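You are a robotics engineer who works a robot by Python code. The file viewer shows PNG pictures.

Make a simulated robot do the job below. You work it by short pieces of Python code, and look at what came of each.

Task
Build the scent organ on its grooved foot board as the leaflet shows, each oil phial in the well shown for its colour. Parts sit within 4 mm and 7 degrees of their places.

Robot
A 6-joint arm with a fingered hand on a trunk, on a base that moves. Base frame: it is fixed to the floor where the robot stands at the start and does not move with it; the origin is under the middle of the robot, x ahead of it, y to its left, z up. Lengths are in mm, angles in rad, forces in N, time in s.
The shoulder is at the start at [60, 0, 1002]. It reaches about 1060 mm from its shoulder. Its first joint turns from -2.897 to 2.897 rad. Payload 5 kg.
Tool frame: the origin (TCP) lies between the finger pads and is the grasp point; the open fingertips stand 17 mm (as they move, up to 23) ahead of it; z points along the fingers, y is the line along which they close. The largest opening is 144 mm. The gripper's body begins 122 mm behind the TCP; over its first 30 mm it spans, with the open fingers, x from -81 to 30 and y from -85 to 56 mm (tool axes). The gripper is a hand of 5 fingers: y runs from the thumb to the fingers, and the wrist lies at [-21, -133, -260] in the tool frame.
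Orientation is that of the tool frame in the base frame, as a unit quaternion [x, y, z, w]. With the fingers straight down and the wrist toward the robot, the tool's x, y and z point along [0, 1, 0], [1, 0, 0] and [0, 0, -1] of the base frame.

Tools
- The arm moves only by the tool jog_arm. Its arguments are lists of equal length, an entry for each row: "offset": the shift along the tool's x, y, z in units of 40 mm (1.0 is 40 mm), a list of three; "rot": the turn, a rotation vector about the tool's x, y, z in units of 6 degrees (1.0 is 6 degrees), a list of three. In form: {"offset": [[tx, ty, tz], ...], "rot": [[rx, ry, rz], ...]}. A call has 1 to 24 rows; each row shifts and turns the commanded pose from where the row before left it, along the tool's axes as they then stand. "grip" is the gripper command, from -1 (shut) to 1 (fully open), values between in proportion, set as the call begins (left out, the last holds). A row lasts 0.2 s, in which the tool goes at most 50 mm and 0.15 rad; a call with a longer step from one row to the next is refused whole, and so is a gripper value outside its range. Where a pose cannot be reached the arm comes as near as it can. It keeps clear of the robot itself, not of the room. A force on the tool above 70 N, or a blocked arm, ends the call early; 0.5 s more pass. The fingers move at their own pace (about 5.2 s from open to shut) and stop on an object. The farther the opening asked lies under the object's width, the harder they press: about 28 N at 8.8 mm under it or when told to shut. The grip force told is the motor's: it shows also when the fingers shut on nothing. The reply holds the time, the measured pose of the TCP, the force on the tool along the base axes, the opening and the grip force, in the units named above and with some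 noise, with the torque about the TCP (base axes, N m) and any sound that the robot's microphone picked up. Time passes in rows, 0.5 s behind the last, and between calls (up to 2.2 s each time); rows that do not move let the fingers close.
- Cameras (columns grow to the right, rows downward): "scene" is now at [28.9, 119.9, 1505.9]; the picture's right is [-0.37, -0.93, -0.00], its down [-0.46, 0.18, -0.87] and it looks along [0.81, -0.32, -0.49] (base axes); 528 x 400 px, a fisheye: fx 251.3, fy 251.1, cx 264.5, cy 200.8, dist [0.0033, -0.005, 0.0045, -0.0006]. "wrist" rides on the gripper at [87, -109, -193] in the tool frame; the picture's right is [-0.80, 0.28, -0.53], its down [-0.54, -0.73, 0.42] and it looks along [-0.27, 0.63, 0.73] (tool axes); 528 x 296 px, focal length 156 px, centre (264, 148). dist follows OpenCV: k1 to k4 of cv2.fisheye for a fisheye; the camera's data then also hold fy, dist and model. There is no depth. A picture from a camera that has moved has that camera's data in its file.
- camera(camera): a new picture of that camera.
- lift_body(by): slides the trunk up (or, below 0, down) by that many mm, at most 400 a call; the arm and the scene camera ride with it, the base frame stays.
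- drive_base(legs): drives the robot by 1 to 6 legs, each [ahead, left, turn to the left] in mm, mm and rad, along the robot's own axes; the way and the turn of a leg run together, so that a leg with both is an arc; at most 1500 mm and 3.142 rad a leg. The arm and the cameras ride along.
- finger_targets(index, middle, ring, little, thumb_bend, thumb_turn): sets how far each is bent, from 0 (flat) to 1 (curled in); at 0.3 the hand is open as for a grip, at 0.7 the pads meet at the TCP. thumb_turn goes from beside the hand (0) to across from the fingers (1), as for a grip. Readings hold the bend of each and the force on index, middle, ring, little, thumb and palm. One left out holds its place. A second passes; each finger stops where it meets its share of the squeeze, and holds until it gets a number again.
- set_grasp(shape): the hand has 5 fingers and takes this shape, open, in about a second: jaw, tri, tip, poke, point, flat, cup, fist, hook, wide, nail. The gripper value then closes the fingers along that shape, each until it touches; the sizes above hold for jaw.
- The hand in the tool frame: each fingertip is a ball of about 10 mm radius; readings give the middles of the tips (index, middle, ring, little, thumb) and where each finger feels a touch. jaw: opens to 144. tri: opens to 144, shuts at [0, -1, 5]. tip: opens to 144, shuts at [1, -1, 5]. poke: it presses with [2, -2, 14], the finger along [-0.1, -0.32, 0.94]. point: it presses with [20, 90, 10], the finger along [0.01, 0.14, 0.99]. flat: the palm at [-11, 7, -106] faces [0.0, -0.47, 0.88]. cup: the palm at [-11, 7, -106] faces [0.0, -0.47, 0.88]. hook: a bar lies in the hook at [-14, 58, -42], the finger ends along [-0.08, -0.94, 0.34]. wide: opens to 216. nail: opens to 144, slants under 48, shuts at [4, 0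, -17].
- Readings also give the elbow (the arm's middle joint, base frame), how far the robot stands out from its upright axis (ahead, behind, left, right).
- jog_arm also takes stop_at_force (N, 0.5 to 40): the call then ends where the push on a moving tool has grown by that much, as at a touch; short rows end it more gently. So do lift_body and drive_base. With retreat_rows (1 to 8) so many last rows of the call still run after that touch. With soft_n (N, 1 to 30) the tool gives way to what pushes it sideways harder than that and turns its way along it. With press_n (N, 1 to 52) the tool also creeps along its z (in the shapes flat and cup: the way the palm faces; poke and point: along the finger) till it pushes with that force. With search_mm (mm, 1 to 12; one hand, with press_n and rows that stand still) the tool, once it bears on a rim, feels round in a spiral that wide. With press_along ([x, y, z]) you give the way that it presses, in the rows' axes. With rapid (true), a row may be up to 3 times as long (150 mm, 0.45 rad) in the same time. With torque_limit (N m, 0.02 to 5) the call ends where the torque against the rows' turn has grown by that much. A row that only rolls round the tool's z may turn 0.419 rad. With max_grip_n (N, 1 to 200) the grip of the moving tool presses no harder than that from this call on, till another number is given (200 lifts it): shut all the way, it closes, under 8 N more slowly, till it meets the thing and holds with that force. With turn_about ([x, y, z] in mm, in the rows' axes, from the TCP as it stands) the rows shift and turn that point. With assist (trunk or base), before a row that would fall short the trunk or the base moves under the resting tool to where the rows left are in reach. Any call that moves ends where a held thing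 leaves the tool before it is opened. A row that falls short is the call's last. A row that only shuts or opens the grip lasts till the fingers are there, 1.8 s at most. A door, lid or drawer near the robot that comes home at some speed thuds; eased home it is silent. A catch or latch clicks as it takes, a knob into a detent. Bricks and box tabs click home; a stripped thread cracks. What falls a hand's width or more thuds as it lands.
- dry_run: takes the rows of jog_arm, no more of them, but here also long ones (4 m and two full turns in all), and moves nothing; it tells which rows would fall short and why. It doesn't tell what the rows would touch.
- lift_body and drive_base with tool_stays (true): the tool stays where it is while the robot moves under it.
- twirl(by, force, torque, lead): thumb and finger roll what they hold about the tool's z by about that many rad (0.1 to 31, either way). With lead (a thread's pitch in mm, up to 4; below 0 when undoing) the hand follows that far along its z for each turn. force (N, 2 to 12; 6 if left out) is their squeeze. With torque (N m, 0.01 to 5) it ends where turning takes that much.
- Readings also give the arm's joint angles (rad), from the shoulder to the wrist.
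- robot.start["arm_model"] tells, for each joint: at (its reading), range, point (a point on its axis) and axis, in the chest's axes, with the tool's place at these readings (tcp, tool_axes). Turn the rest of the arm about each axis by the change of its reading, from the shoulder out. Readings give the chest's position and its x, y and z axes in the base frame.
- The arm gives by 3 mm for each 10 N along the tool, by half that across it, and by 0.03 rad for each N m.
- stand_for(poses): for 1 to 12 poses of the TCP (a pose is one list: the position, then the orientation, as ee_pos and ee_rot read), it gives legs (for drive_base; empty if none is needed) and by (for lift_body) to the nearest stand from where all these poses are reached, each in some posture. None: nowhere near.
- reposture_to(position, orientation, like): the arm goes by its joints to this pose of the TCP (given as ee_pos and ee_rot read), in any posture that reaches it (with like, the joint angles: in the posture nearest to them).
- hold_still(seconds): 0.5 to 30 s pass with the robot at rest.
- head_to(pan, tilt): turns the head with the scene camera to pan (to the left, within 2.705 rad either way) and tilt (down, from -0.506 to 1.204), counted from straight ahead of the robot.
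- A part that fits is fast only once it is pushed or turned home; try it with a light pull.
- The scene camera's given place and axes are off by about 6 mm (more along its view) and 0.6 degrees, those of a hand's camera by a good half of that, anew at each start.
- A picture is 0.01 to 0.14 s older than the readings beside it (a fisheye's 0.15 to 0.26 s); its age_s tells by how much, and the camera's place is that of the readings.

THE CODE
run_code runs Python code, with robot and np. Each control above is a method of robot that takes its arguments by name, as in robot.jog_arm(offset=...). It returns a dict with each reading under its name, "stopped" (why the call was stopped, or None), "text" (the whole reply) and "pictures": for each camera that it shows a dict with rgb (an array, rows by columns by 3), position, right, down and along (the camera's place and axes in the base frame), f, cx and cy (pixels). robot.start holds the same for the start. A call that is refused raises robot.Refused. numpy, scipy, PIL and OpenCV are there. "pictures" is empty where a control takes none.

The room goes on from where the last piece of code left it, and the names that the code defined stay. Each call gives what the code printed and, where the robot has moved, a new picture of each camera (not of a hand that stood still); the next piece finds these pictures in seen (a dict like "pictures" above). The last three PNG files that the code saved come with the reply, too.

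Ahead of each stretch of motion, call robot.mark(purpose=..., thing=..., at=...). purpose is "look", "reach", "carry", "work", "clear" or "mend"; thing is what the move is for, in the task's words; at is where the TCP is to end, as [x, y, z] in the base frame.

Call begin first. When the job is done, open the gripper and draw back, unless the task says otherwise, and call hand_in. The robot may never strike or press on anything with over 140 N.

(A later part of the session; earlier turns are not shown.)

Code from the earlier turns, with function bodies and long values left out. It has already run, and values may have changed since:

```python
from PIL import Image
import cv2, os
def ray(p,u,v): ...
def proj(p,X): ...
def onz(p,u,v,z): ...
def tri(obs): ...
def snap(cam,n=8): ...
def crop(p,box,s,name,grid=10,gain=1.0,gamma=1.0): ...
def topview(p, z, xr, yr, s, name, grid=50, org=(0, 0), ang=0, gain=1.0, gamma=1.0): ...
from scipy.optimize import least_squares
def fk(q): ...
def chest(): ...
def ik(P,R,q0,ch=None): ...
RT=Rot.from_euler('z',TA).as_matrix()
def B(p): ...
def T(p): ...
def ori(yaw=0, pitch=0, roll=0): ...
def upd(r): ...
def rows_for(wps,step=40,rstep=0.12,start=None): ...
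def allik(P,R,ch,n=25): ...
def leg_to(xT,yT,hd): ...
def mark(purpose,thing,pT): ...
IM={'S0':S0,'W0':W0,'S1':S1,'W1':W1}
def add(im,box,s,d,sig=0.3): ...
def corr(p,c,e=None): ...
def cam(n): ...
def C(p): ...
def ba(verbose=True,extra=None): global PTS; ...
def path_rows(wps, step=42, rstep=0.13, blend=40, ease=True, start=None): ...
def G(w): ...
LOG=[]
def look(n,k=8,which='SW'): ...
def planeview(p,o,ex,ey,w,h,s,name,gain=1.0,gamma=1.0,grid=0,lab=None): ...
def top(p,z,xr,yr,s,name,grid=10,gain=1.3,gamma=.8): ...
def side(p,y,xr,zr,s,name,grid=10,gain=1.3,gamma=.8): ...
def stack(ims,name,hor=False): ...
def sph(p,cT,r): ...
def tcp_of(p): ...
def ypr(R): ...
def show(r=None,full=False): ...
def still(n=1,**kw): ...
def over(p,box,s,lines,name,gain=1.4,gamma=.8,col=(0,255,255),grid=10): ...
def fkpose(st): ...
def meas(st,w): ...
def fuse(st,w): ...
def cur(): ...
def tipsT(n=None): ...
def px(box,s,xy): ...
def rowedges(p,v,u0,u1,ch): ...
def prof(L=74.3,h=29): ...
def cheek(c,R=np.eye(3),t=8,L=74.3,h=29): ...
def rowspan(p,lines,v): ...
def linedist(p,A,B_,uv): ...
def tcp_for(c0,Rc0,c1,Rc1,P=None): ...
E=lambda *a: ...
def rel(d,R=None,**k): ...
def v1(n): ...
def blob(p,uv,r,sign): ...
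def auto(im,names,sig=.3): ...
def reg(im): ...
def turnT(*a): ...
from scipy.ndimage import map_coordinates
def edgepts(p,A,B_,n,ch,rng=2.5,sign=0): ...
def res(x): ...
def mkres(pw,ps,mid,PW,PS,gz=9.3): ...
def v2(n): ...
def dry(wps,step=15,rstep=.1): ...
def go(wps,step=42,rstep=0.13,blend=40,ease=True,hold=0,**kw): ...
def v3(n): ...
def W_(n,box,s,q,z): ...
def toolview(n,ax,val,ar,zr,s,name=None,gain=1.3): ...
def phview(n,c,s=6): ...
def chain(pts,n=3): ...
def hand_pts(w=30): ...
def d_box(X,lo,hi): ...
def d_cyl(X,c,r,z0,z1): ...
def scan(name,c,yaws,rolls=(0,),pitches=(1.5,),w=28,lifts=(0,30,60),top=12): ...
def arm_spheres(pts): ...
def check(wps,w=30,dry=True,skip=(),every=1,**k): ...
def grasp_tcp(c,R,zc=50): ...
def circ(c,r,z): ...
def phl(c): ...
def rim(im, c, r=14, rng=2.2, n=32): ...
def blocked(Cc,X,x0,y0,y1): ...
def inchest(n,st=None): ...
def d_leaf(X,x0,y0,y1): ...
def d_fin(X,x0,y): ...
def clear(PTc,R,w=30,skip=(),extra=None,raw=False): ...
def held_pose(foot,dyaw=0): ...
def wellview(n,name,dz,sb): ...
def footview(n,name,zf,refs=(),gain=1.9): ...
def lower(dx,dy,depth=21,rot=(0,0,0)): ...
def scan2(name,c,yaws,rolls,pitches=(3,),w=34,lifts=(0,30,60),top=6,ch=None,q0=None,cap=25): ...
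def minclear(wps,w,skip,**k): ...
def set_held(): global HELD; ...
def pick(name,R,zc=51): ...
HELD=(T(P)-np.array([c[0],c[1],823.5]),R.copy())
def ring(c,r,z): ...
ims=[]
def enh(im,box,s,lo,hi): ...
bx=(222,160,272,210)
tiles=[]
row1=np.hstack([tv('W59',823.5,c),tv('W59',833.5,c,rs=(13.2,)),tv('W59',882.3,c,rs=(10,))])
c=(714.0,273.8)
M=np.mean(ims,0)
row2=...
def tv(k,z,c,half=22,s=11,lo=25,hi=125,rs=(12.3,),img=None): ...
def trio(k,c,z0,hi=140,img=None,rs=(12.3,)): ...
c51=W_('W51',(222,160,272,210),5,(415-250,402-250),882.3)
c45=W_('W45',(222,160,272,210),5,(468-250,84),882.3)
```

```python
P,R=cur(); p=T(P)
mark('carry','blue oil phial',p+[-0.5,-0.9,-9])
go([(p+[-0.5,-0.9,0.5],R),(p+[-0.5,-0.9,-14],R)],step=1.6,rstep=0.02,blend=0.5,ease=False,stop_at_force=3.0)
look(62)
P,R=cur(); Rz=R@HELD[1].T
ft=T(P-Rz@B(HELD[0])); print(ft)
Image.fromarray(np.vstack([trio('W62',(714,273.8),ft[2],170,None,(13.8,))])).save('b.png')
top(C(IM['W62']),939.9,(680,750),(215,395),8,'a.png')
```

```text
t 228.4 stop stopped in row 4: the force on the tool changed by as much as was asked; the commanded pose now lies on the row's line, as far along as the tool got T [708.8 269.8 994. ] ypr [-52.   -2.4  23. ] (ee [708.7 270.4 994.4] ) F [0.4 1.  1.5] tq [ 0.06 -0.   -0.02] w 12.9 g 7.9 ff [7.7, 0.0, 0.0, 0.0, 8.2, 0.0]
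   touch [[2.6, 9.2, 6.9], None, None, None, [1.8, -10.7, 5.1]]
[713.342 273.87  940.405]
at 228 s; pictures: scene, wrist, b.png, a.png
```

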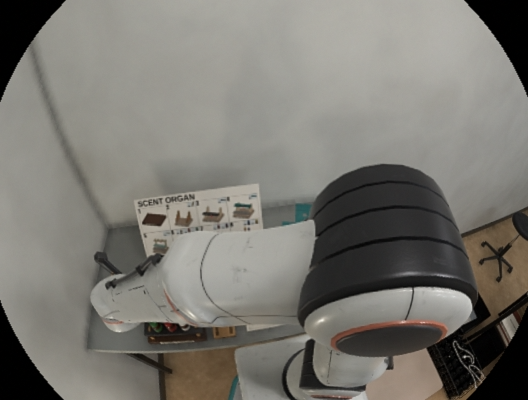

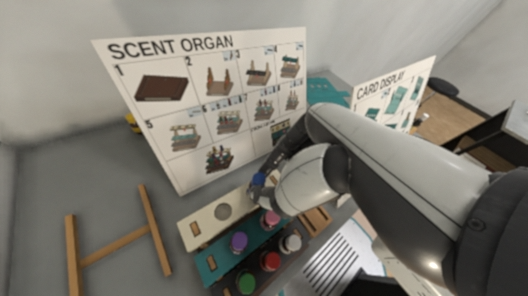

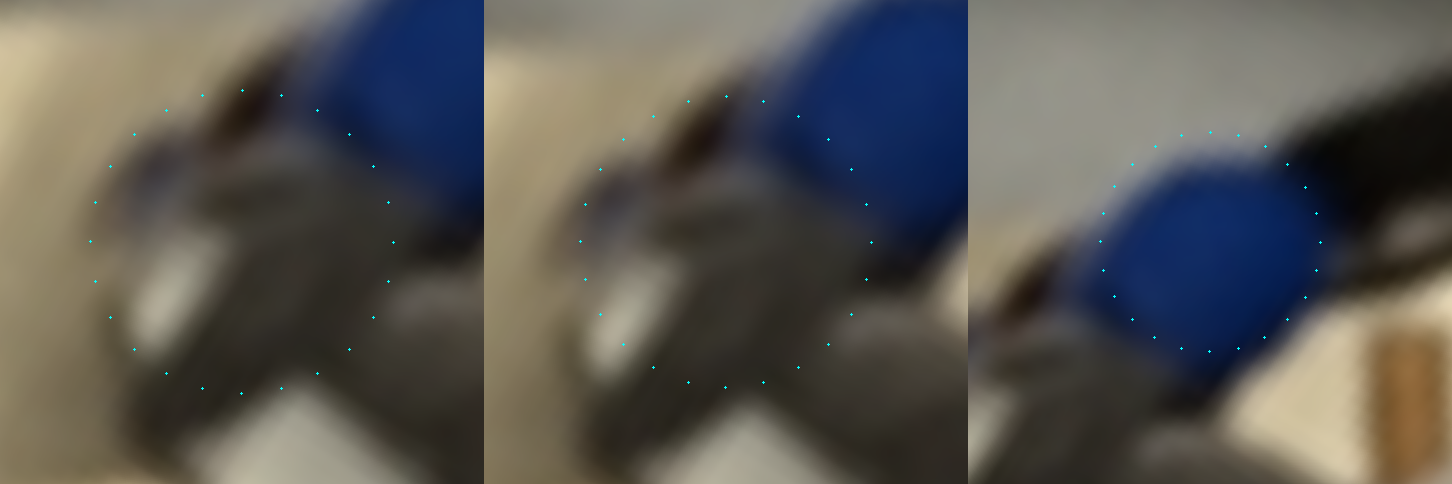

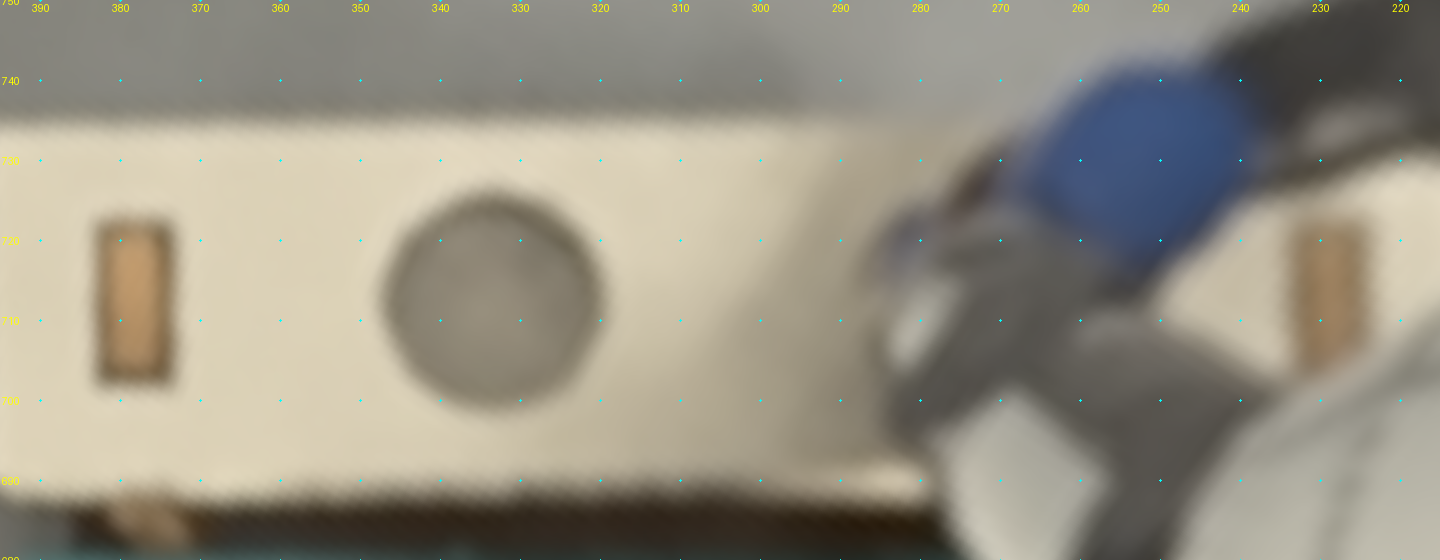

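```python
r=robot.dry_run(offset=[[0,0,0]],rot=[[0,0,0]])
print(r.keys())
print(LOG[-1]['text'])
ims2=[robot.camera(camera='wrist')['pictures']['wrist']['rgb'].astype(float) for i in range(24)]
M2=np.mean(ims2,0)
bx=(240,166,272,208)
Image.fromarray(np.hstack([enh(IM['W60']['rgb'],bx,15,30,170),enh(M,bx,15,30,170),enh(M2,bx,15,30,170)])).save('a.png')
```

```text
dict_keys(['stopped', 'text', 'every row is in reach', 'fingertips at the last pose, as now bent (base frame)', 'pictures'])
clock: 228.4
ee_pos: [753.6, 86.7, 994.4]
ee_rot: [0.96, 0.196, 0.191, -0.061]
force: [0.6, 0.9, 1.5]
wrist_torque: [0.06, -0.02, -0.02]
width: 12.9
grip_force: 7.9
shape: tip
bend: [0.65, 1.0, 1.0, 1.0, 0.66, 1.0]
finger forces: [7.7, 0.0, 0.0, 0.0, 8.2, 0.0]
fingertips: [[1.5, 17.7, 6.3], [-11.7, -2.9, -83.8], [-36.1, -6.1, -93.5], [-51.6, -8.0, -99.8], [1.0, -19.8, 4.0]]
touch: [[2.6, 9.2, 6.9], -, -, -, [1.8, -10.7, 5.1]]
joint angles: [-1.175, 0.044, 0.0, 2.264, -1.189, 1.23, 2.419]
elbow: [394.6, -116.7, 1477.2]
joints allow a turn about the tool's z of: [1.92, -0.698]
trunk travel left (down, up): [-536.0, 54.0]
robot x, y, heading: [301.7, -147.1, -0.242]
stands out: [413.0, 319.0, 439.0, 319.0]
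chest position: [306.8, -145.4, 1126.2]
chest axes: [[0.9713, -0.2378, -0.0001], [0.2378, 0.9713, -0.0012], [0.0004, 0.0012, 1.0]]
head pan, tilt: [-0.199, 0.752]
stopped in row 4: the force on the tool changed by as much as was asked; the commanded pose now lies on the row's line, as far along as the tool got
at 228 s; pictures: scene, wrist, a.png
```

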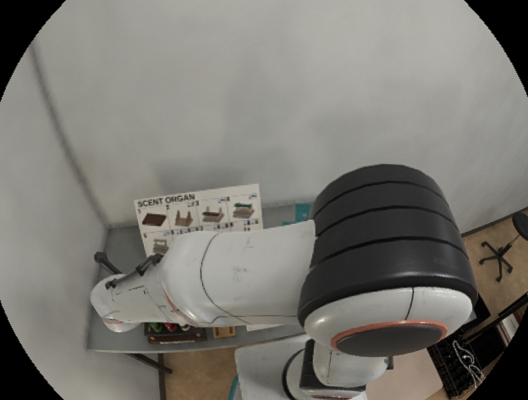

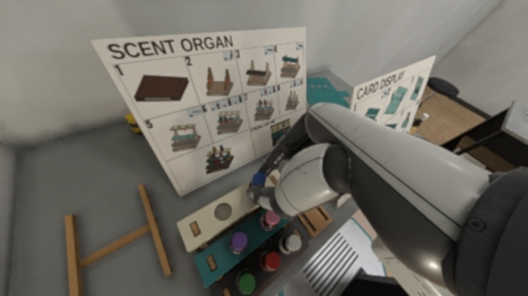

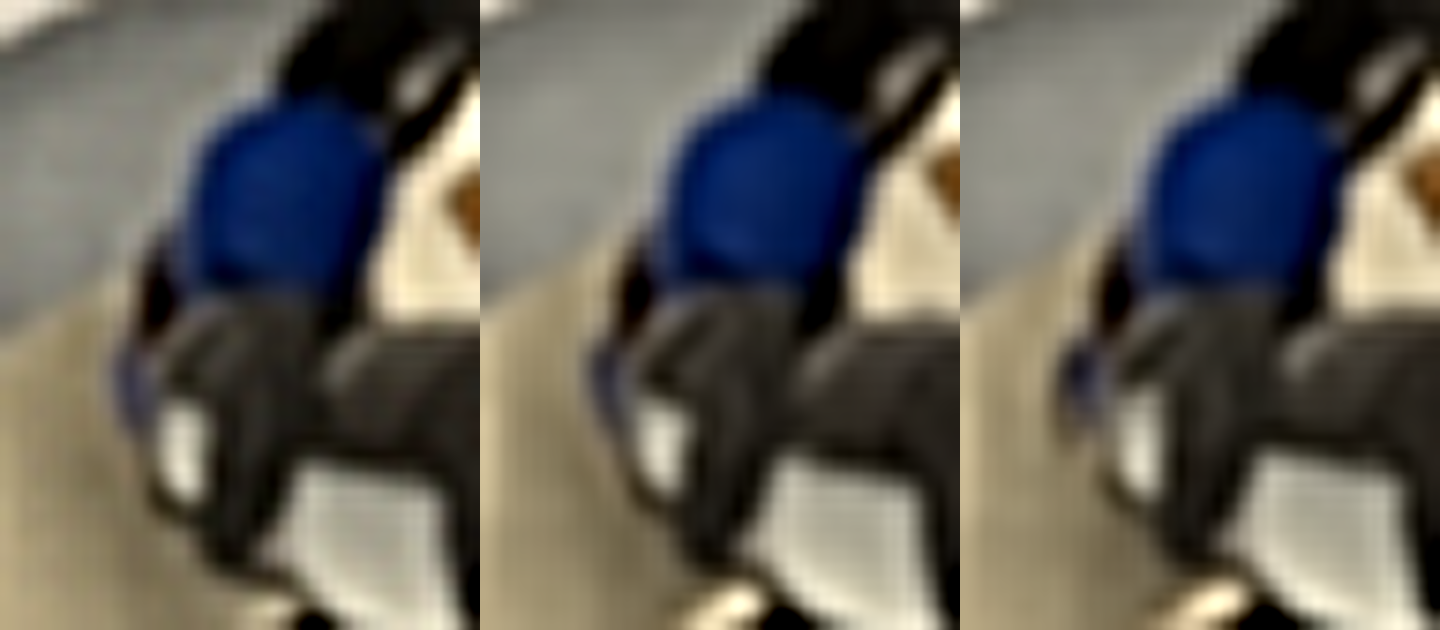

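```python
P,R=cur(); p=T(P)
d=np.array([-0.4,-1.5,0])
mark('carry','blue oil phial',p+d+[0,0,-9])
go([(p+d*0.5+[0,0,2],R),(p+d+[0,0,1.5],R),(p+d+[0,0,-14],R)],step=1.6,rstep=0.02,blend=0.3,ease=False,stop_at_force=3.0)
look(63)
P,R=cur(); Rz=R@HELD[1].T
ft=T(P-Rz@B(HELD[0])); print(ft)
Image.fromarray(np.hstack([enh(M,bx,15,30,170),enh(M2,bx,15,30,170),enh(IM['W63']['rgb'],bx,15,30,170)])).save('b.png')
top(C(IM['W63']),939.9,(680,750),(215,395),8,'a.png')
```

```text
t 230.0 stop stopped in row 6: the force on the tool changed by as much as was asked; the commanded pose now lies on the row's line, as far along as the tool got T [708.1 267.4 994.3] ypr [-52.1  -2.4  23. ] (ee [707.2 267.1 994.7] ) F [-0.1  0.5  1.1] tq [0.02 0.01 0.  ] w 12.9 g 8.5 ff [7.8, 0.0, 0.0, 0.1, 8.1, 0.0]
   touch [[1.4, 8.8, 7.9], None, None, None, [2.5, -10.6, 4.7]]
[712.568 271.433 940.783]
at 230 s; pictures: scene, wrist, b.png, a.png
```

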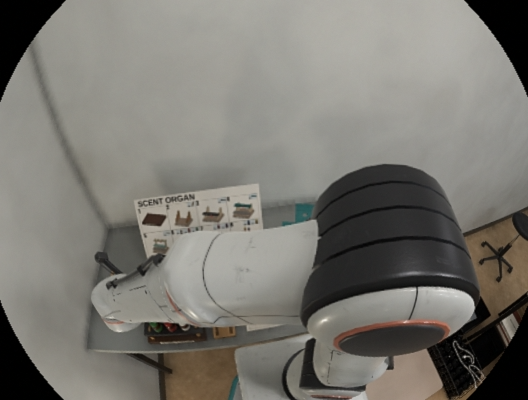

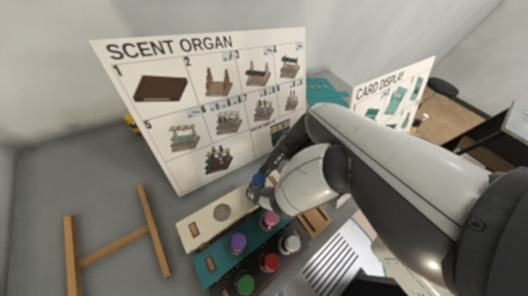

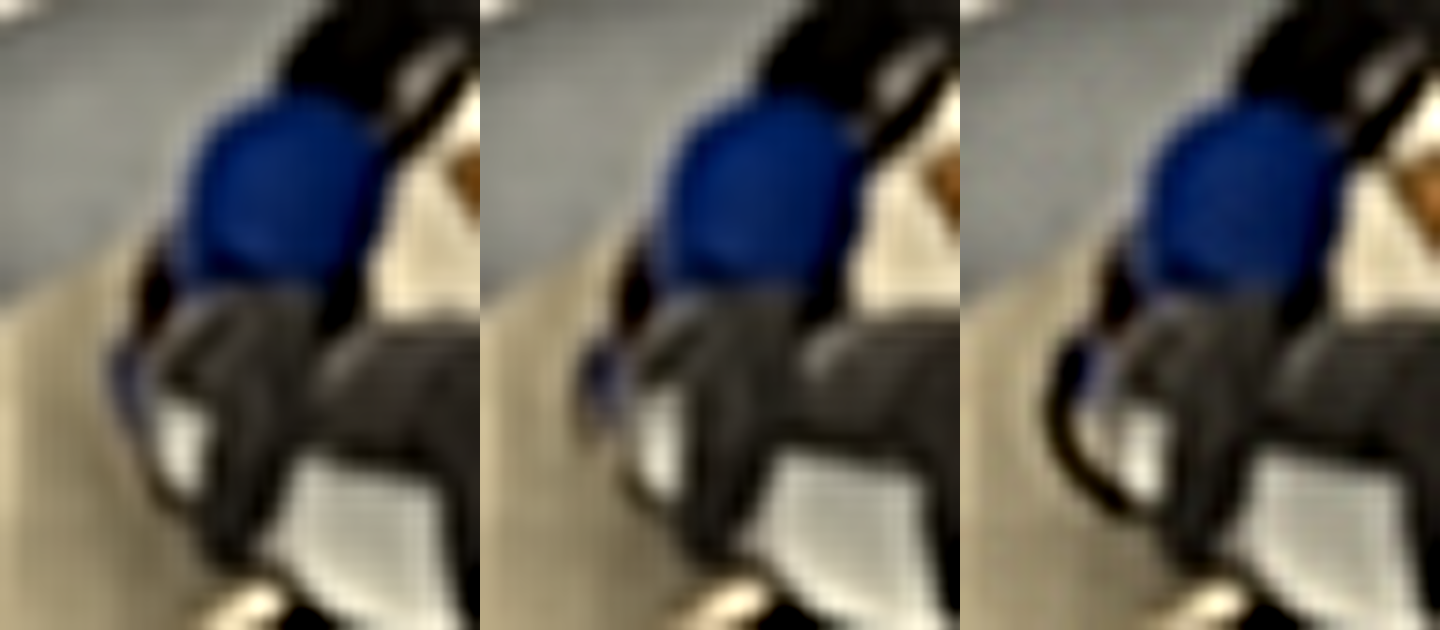

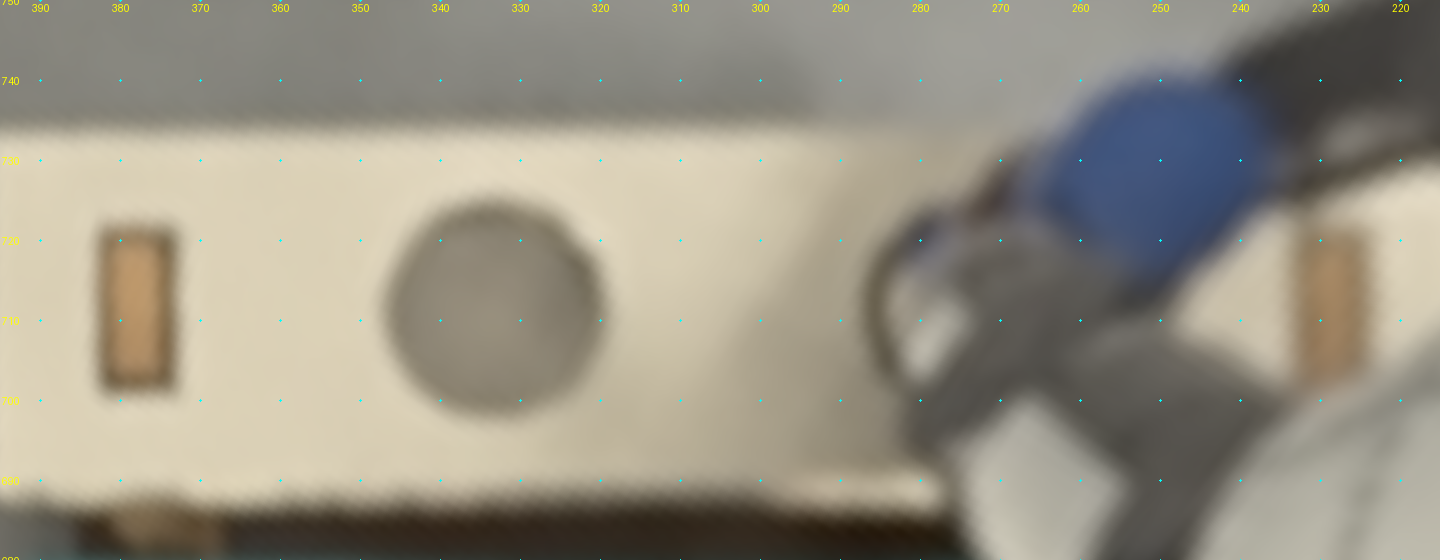

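```python
ims3=[robot.camera(camera='wrist')['pictures']['wrist']['rgb'].astype(float) for i in range(24)]
M3=np.mean(ims3,0)
def samp(k,img,Pts):
    im=C(IM[k]); uv=np.array(proj(im,Pts.reshape(-1,3)@RT.T)); uv=uv if uv.shape[0]==Pts.size//3 else uv.T
    return np.stack([map_coordinates(img[...,j],[uv[:,1],uv[:,0]],order=3) for j in range(3)],-1).reshape(Pts.shape)
def cen(k,img,c,hx,hy,ch_):
    X_,Y_=np.meshgrid(np.arange(-hx,hx,.25)+c[0],np.arange(-hy,hy,.25)+c[1])
    a=samp(k,img,np.stack([X_,Y_,np.full(X_.shape,939.9)],-1))[...,2]
    th=(np.percentile(a,85)+np.percentile(a,20))/2
    m=a<th
    return np.array([X_[m].mean(),Y_[m].mean()]),np.sqrt(m.sum()/16/np.pi)
rows=[]
for k,img in (('W61',M),('W62',M2),('W63',M3)):
    cy_,ry=cen(k,img,(712.5,333),18,18,2); ct,_=cen(k,img,(712.5,378),14,9,2)
    dirv=(cy_-ct)/np.linalg.norm(cy_-ct)
    cb=cy_+np.array([0.05,-59.4])
    print(k,cy_.round(2),round(ry,2),ct.round(2),cb.round(2))
    th=np.radians(np.arange(120,241,0.25)); rr_=np.arange(8,19,0.04)
    TH,RR=np.meshgrid(th,rr_)
    a=samp(k,img,np.stack([cb[0]+RR*np.sin(TH),cb[1]-RR*np.cos(TH),np.full(TH.shape,939.9)],-1))
    for t in range(135,226,10):
        j=int((t-120)*4); pr=a[:,j,0]
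        print('   ',t,[int(pr[int((r-8)/0.04)]) for r in (9,10,11,12,13,14,15,16,18)])
    rows.append(np.clip((a-30)/140*255,0,255).astype(np.uint8))
Image.fromarray(np.hstack(rows)).save('a.png')
```

```text
W61 [713.44 332.74] 14.17 [713.72 378.07] [713.49 273.34]
    135 [74, 74, 69, 67, 73, 84, 96, 105, 111]
    145 [78, 75, 71, 72, 80, 90, 99, 105, 108]
    155 [82, 77, 74, 77, 86, 95, 100, 102, 105]
    165 [88, 81, 79, 83, 90, 96, 99, 100, 103]
    175 [98, 88, 84, 88, 94, 98, 99, 98, 100]
    185 [111, 100, 90, 87, 91, 96, 98, 97, 98]
    195 [123, 113, 98, 86, 83, 88, 93, 95, 96]
    205 [122, 118, 107, 90, 77, 74, 80, 86, 91]
    215 [100, 102, 98, 87, 75, 70, 74, 81, 89]
    225 [69, 70, 68, 64, 60, 59, 61, 67, 77]
W62 [712.05 332.99] 14.07 [711.97 378.03] [712.1  273.59]
    135 [74, 69, 63, 62, 68, 81, 97, 109, 118]
    145 [77, 72, 69, 70, 75, 84, 97, 109, 117]
    155 [81, 77, 76, 79, 82, 87, 97, 107, 114]
    165 [87, 84, 84, 85, 86, 90, 97, 105, 113]
    175 [94, 93, 95, 96, 96, 97, 100, 104, 110]
    185 [101, 98, 97, 99, 101, 102, 103, 104, 107]
    195 [113, 104, 95, 89, 90, 94, 99, 101, 105]
    205 [126, 118, 103, 87, 79, 82, 89, 94, 98]
    215 [119, 118, 108, 93, 80, 76, 80, 85, 90]
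    225 [90, 91, 87, 79, 71, 68, 70, 75, 84]
W63 [711.03 332.74] 14.12 [711.21 377.8 ] [711.08 273.34]
    135 [73, 62, 53, 55, 69, 91, 110, 120, 124]
    145 [83, 73, 63, 58, 67, 87, 105, 117, 123]
    155 [97, 88, 74, 63, 68, 87, 105, 116, 120]
    165 [107, 98, 80, 67, 69, 88, 107, 116, 119]
    175 [110, 102, 83, 67, 71, 89, 106, 115, 117]
    185 [105, 97, 80, 68, 72, 88, 104, 112, 116]
    195 [103, 91, 75, 65, 71, 87, 100, 107, 110]
    205 [109, 91, 71, 61, 66, 80, 93, 100, 104]
    215 [124, 106, 83, 65, 64, 74, 85, 93, 98]
    225 [123, 111, 92, 76, 70, 76, 86, 91, 95]
at 230 s; pictures: a.png
```

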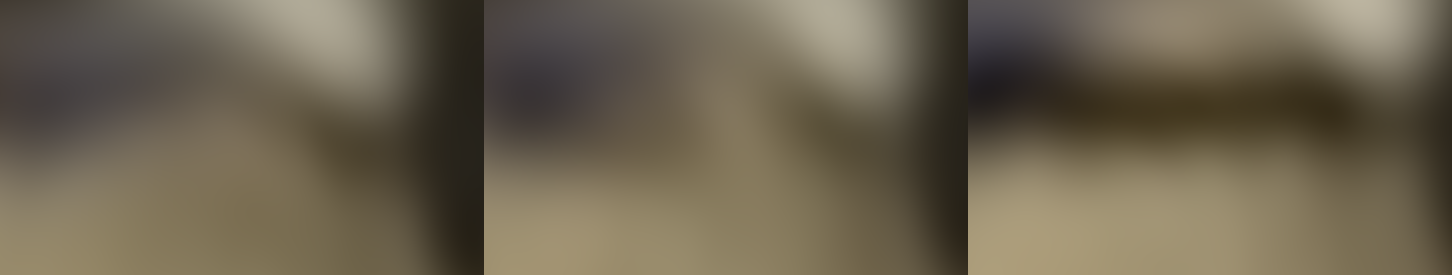

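```python
for k,img in (('W60',np.asarray(IM['W60']['rgb'],float)),('W61',M),('W62',M2),('W63',M3)):
    cy_,ry=cen('W63',img,(712.5,333),19,19,2); ct,_=cen('W63',img,(712.5,378),15,11,2)
    print(k,cy_.round(2),ct.round(2))
# lateral profiles across the phial at several heights (W63), in well-centred coordinates
cb=np.array([711.08,273.34]); camT=T(np.array(C(IM['W63'])['position'])); print(camT)
u=(cb-camT[:2]); u/=np.linalg.norm(u); n_=np.array([-u[1],u[0]]); print(u,n_)
from PIL import ImageDraw
def uview(k,img,z,s=16,lo=25,hi=190):
    a_=np.arange(-20,36,1/s)[::-1]; l_=np.arange(-20,20,1/s)[::-1]
    Lg,Ag=np.meshgrid(l_,a_)
    Pts=np.stack([cb[0]+Ag*u[0]+Lg*n_[0],cb[1]+Ag*u[1]+Lg*n_[1],np.full(Ag.shape,z)],-1)
    a=np.clip((samp(k,img,Pts)-lo)/(hi-lo)*255,0,255).astype(np.uint8).copy()
    for l in range(-15,16,5):
        for aa in range(-15,36,5): cv2.circle(a,(int((20-l)*s),int((36-aa)*s)),2 if l==0 else 1,(0,255,255),-1)
    return a
Image.fromarray(np.hstack([uview('W63',M3,940.2),uview('W63',M3,940.2+30)])).save('a.png')
Image.fromarray(np.hstack([uview('W63',M3,940.2+20),uview('W63',M3,940.2+58.8)])).save('b.png')
```

```text
W60 [708.72 328.79] [708.46 373.05]
W61 [710.69 329.73] [711.21 375.24]
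W62 [711.27 330.88] [711.28 375.94]
W63 [711.01 332.73] [711.21 377.8 ]
[ 647.682  349.673 1210.349]
[ 0.639 -0.769] [0.769 0.639]
at 230 s; pictures: a.png, b.png
```

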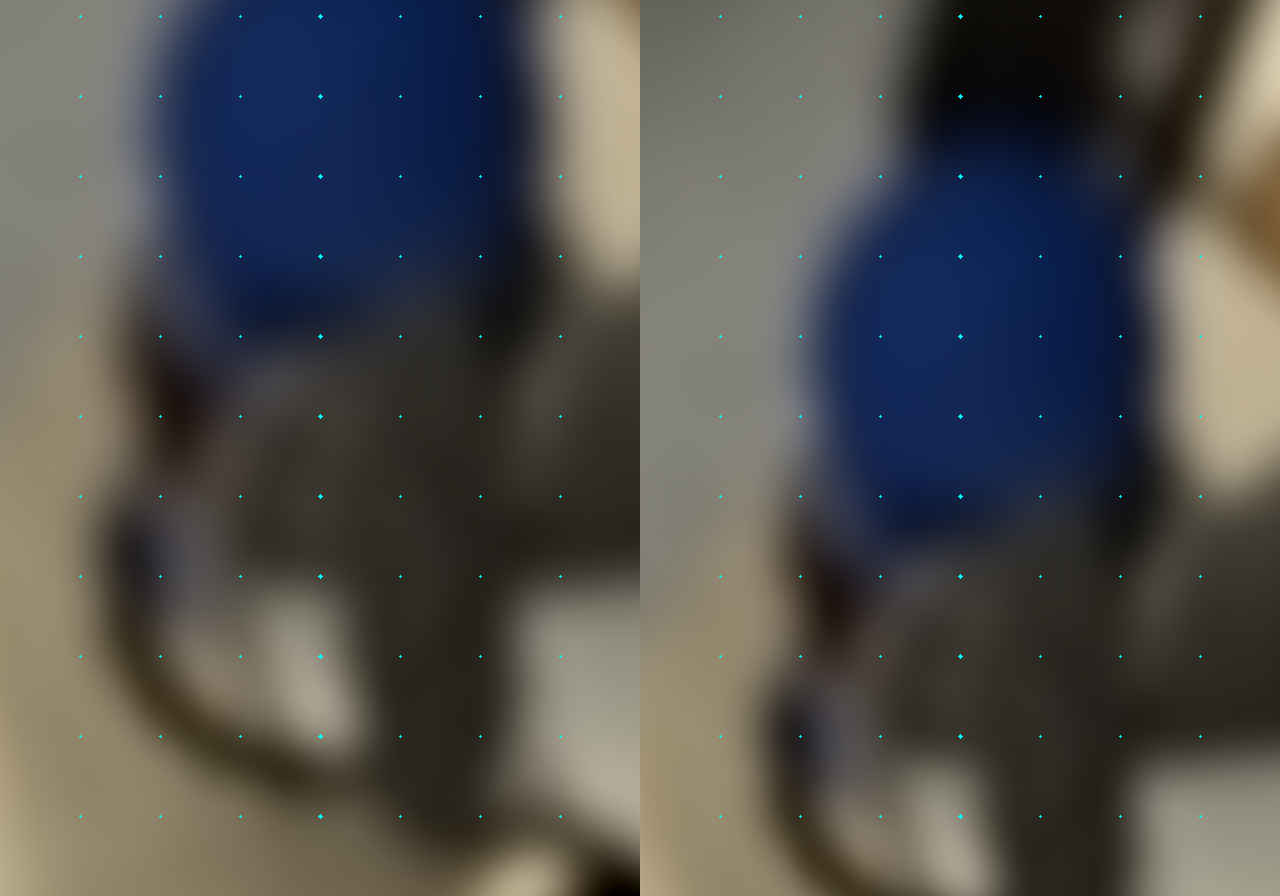

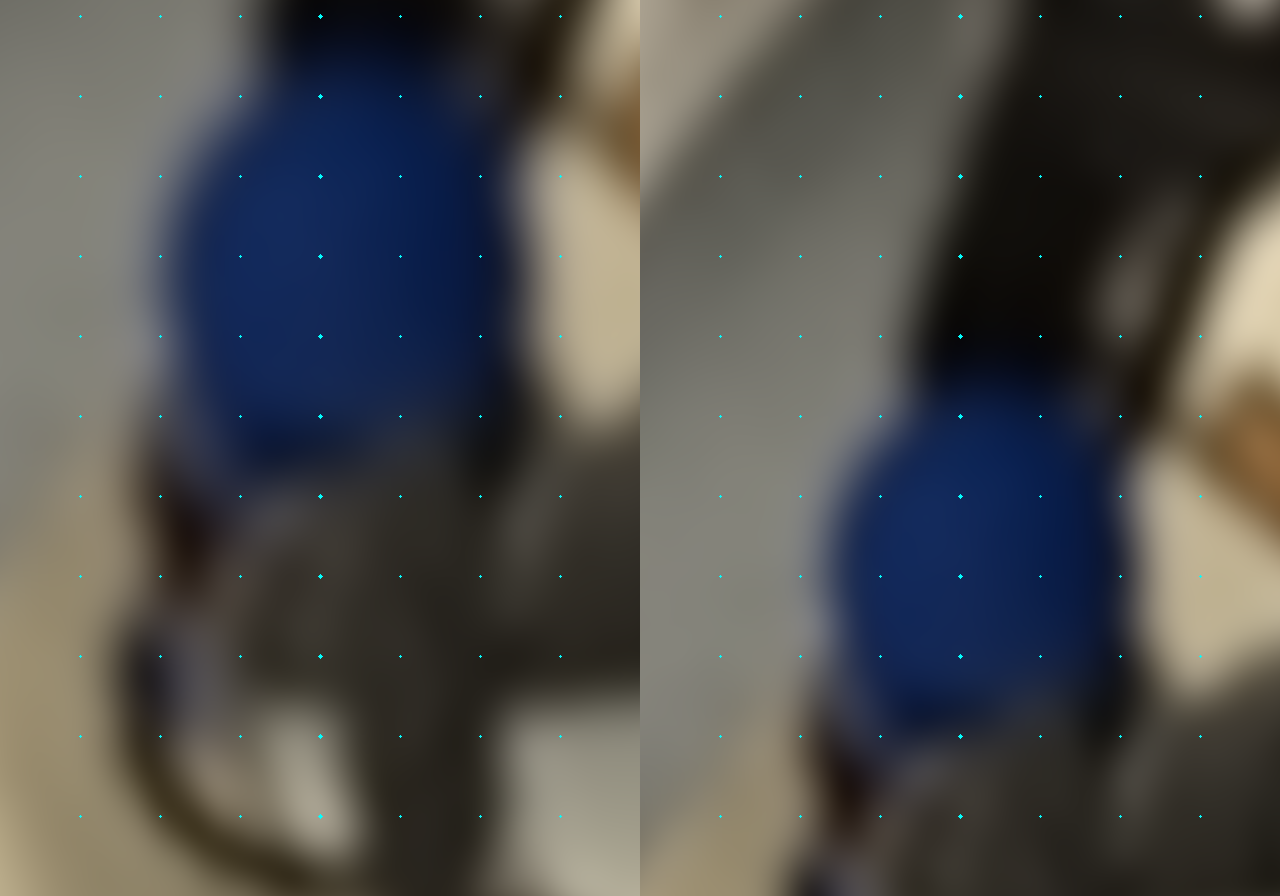

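```python
P,R=cur(); p=T(P)
d=np.array([-1.5,2.3,0])
mark('carry','blue oil phial',p+d+[0,0,-9])
go([(p+d*0.3+[0,0,1.6],R),(p+d+[0,0,1.4],R),(p+d+[0,0,-14],R)],step=1.6,rstep=0.02,blend=0.3,ease=False,stop_at_force=3.0)
look(64,16)
P,R=cur(); Rz=R@HELD[1].T
ft=T(P-Rz@B(HELD[0])); print(ft)
M4=np.asarray(IM['W64']['rgb'],float)
print(cen('W63',M4,(712.5,333),19,19,2),cen('W63',M4,(712.5,378),15,11,2))
Image.fromarray(np.hstack([enh(M2,bx,15,30,170),enh(M3,bx,15,30,170),enh(M4,bx,15,30,170)])).save('b.png')
top(C(IM['W64']),939.9,(680,750),(215,395),8,'a.png')
```

```text
t 231.6 stop stopped in row 5: the force on the tool changed by as much as was asked; the commanded pose now lies on the row's line, as far along as the tool got T [707.1 269.3 994.3] ypr [-52.1  -2.4  23. ] (ee [706.2 269.9 994.4] ) F [-0.4 -0.7  0.7] tq [ 0.02 -0.01  0.  ] w 12.8 g 8.0 ff [8.0, 0.0, 0.0, 0.0, 8.1, 0.0]
   touch [[2.1, 9.3, 6.9], None, None, None, [1.8, -10.8, 5.2]]
[711.648 273.406 940.787]
(array([712.72 , 330.436]), np.float64(14.126585017949322)) (array([713.12 , 375.553]), np.float64(8.423966420344922))
at 232 s; pictures: scene, wrist, b.png, a.png
```

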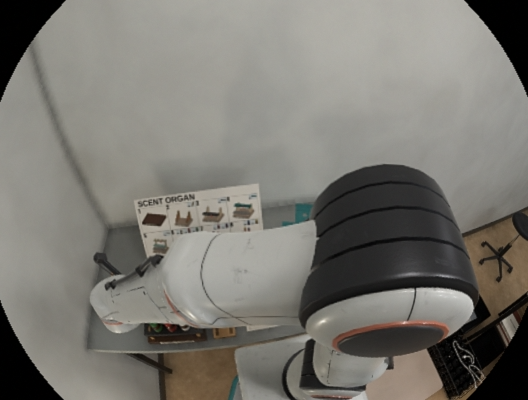

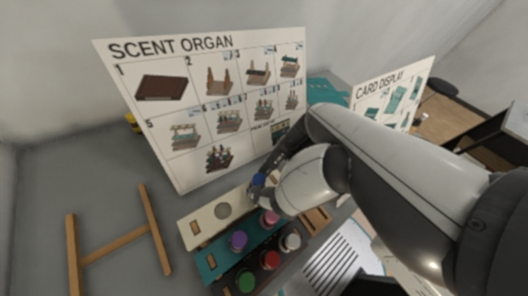

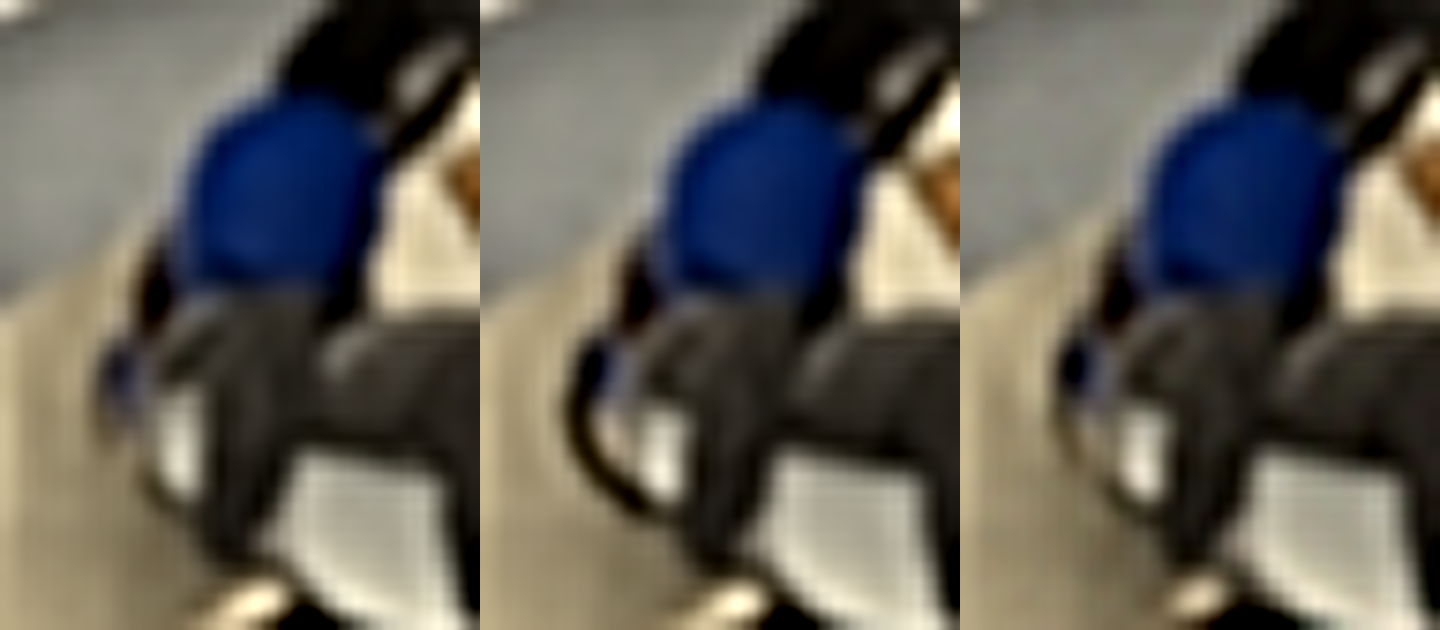

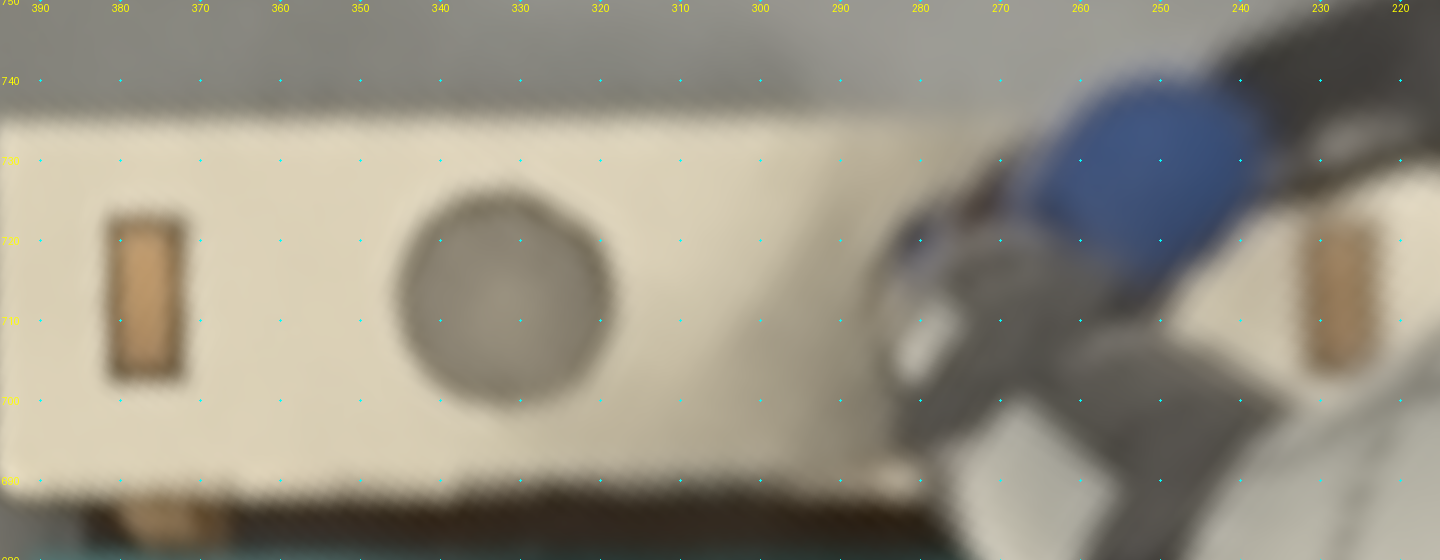

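```python
from scipy.ndimage import gaussian_filter
ims4=[robot.camera(camera='wrist')['pictures']['wrist']['rgb'].astype(float) for i in range(24)]
M4=np.mean(ims4,0)
im=C(IM['W63'])
# sub-pixel grid on the shelf plane
ss=6; us=np.arange(240,256,1/ss); vs=np.arange(182,204,1/ss)
UU,VV=np.meshgrid(us,vs)
Pl=np.array([T(onz(im,a,b,939.9)) for a,b in zip(UU.ravel(),VV.ravel())]).reshape(UU.shape+(3,))[...,:2]
wells={'C':np.array([711.08,273.34]),'D':np.array([711.08+1.8,273.34-2.27])}
imgs={'C':M3,'D':M4}
ui=np.arange(243,250); vi=np.arange(187,200)
mask=np.ones((len(vi),len(ui)),bool)
for j,v_ in enumerate(vi):
    for i,u_ in enumerate(ui):
        if u_>=249 or (u_>=248 and v_>=195) : mask[j,i]=False
def sm(d): return np.clip(0.5-d/0.3,0,1)
def at(h): return camT[:2]+(Pl-camT[:2])*(camT[2]-939.9-h)/(camT[2]-939.9)
def model(x,k,rf):
    f=wells['C']+x[:2]
    gap=sm(np.linalg.norm(Pl-wells[k]-np.array([0,x[2]]),axis=-1)-14)
    ft_=np.max([sm(np.linalg.norm(at(h)-f,axis=-1)-rf) for h in (0,3,6,9)],0)
    lb=np.max([sm(np.linalg.norm(at(h)-f,axis=-1)-rf-0.3) for h in (10,14,18,22,26)],0)
    L=[lb,ft_*(1-lb),gap*(1-ft_)*(1-lb)]; bg=1-sum(L)
    L+= [bg,bg*(UU-246)/5,bg*(VV-193)/8]
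    return np.stack([gaussian_filter(l,x[3]*ss)[np.ix_((vi-182)*ss,(ui-240)*ss)][mask] for l in L],-1)
def rs_(x,rf,ret=False):
    A=[];b=[]
    for n,k in enumerate('CD'):
        m=model(x,k,rf); z=np.zeros((len(m),3))
        A.append(np.hstack([m[:,:3],m[:,3:],z] if n==0 else [m[:,:3],z,m[:,3:]])); b.append(imgs[k][np.ix_(vi,ui)][mask])
    A=np.vstack(A);b=np.vstack(b); w=np.linalg.lstsq(A,b,rcond=None)[0]
    return w if ret else (A@w-b).ravel()
for rf in (11.5,12,12.5,13):
  for x0_ in ([-1.5,-1.5,0,0.9],[1,-2.5,0,0.9]):
    s_=least_squares(rs_,x0_,args=(rf,),diff_step=None,x_scale=1,jac='3-point')
    print(rf,s_.x.round(2),np.sqrt(np.mean(s_.fun**2)).round(2),rs_(s_.x,rf,True)[:3].round(0).tolist())
```

```text
11.5 [-0.93 -0.94 -0.18  0.73] 2.55 [[67.0, 66.0, 74.0], [150.0, 139.0, 113.0], [49.0, 45.0, 39.0]]
11.5 [-0.91 -0.95 -0.19  0.73] 2.55 [[67.0, 66.0, 74.0], [150.0, 139.0, 113.0], [49.0, 45.0, 39.0]]
12 [-1.19 -1.38 -0.18  0.72] 2.57 [[67.0, 66.0, 74.0], [151.0, 139.0, 113.0], [49.0, 45.0, 40.0]]
12 [-1.16 -1.39 -0.19  0.72] 2.57 [[67.0, 66.0, 74.0], [151.0, 139.0, 113.0], [49.0, 45.0, 39.0]]
12.5 [-1.36 -1.85 -0.19  0.72] 2.58 [[67.0, 66.0, 73.0], [151.0, 140.0, 114.0], [48.0, 44.0, 39.0]]
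12.5 [-1.36 -1.85 -0.19  0.72] 2.58 [[67.0, 66.0, 73.0], [151.0, 140.0, 114.0], [48.0, 44.0, 39.0]]
13 [-1.58 -2.31 -0.19  0.72] 2.59 [[67.0, 66.0, 73.0], [152.0, 140.0, 114.0], [48.0, 44.0, 39.0]]
13 [-1.64 -2.27 -0.18  0.71] 2.59 [[67.0, 66.0, 73.0], [152.0, 141.0, 114.0], [49.0, 45.0, 39.0]]
at 232 s; pictures: none, as the robot has not moved
```

```python
P,R=cur(); p=T(P)
d=np.array([3.1,-0.4,0])
mark('carry','blue oil phial',p+d+[0,0,-9])
go([(p+d*0.3+[0,0,1.6],R),(p+d+[0,0,1.4],R),(p+d+[0,0,-14],R)],step=1.6,rstep=0.02,blend=0.3,ease=False,stop_at_force=3.0)
look(65,16)
P,R=cur(); Rz=R@HELD[1].T
ft=T(P-Rz@B(HELD[0])); print(ft)
M5=np.asarray(IM['W65']['rgb'],float)
print(cen('W63',M5,(712.5,333),19,19,2),cen('W63',M5,(712.5,378),15,11,2))
Image.fromarray(np.hstack([enh(M3,bx,15,30,170),enh(M4,bx,15,30,170),enh(M5,bx,15,30,170)])).save('b.png')
top(C(IM['W65']),939.9,(680,750),(215,395),8,'a.png')
```

```text
t 234.7 stop stopped in row 13: the force on the tool changed by as much as was asked; the commanded pose now lies on the row's line, as far along as the tool got T [710.2 269.3 984.8] ypr [-52.   -2.4  23. ] (ee [709.  270.1 984.2] ) F [-0.2 -0.3  0.9] tq [-0.02  0.   -0.01] w 12.8 g 7.7 ff [7.7, 0.0, 0.0, 0.0, 8.2, 0.0]
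   touch [[2.3, 8.6, 6.5], None, None, None, [1.0, -10.9, 5.0]]
[714.743 273.35  931.256]
(array([712.209, 330.75 ]), np.float64(14.575731702380974)) (array([712.388, 377.5  ]), np.float64(8.701606988135538))
at 235 s; pictures: scene, wrist, b.png, a.png
```

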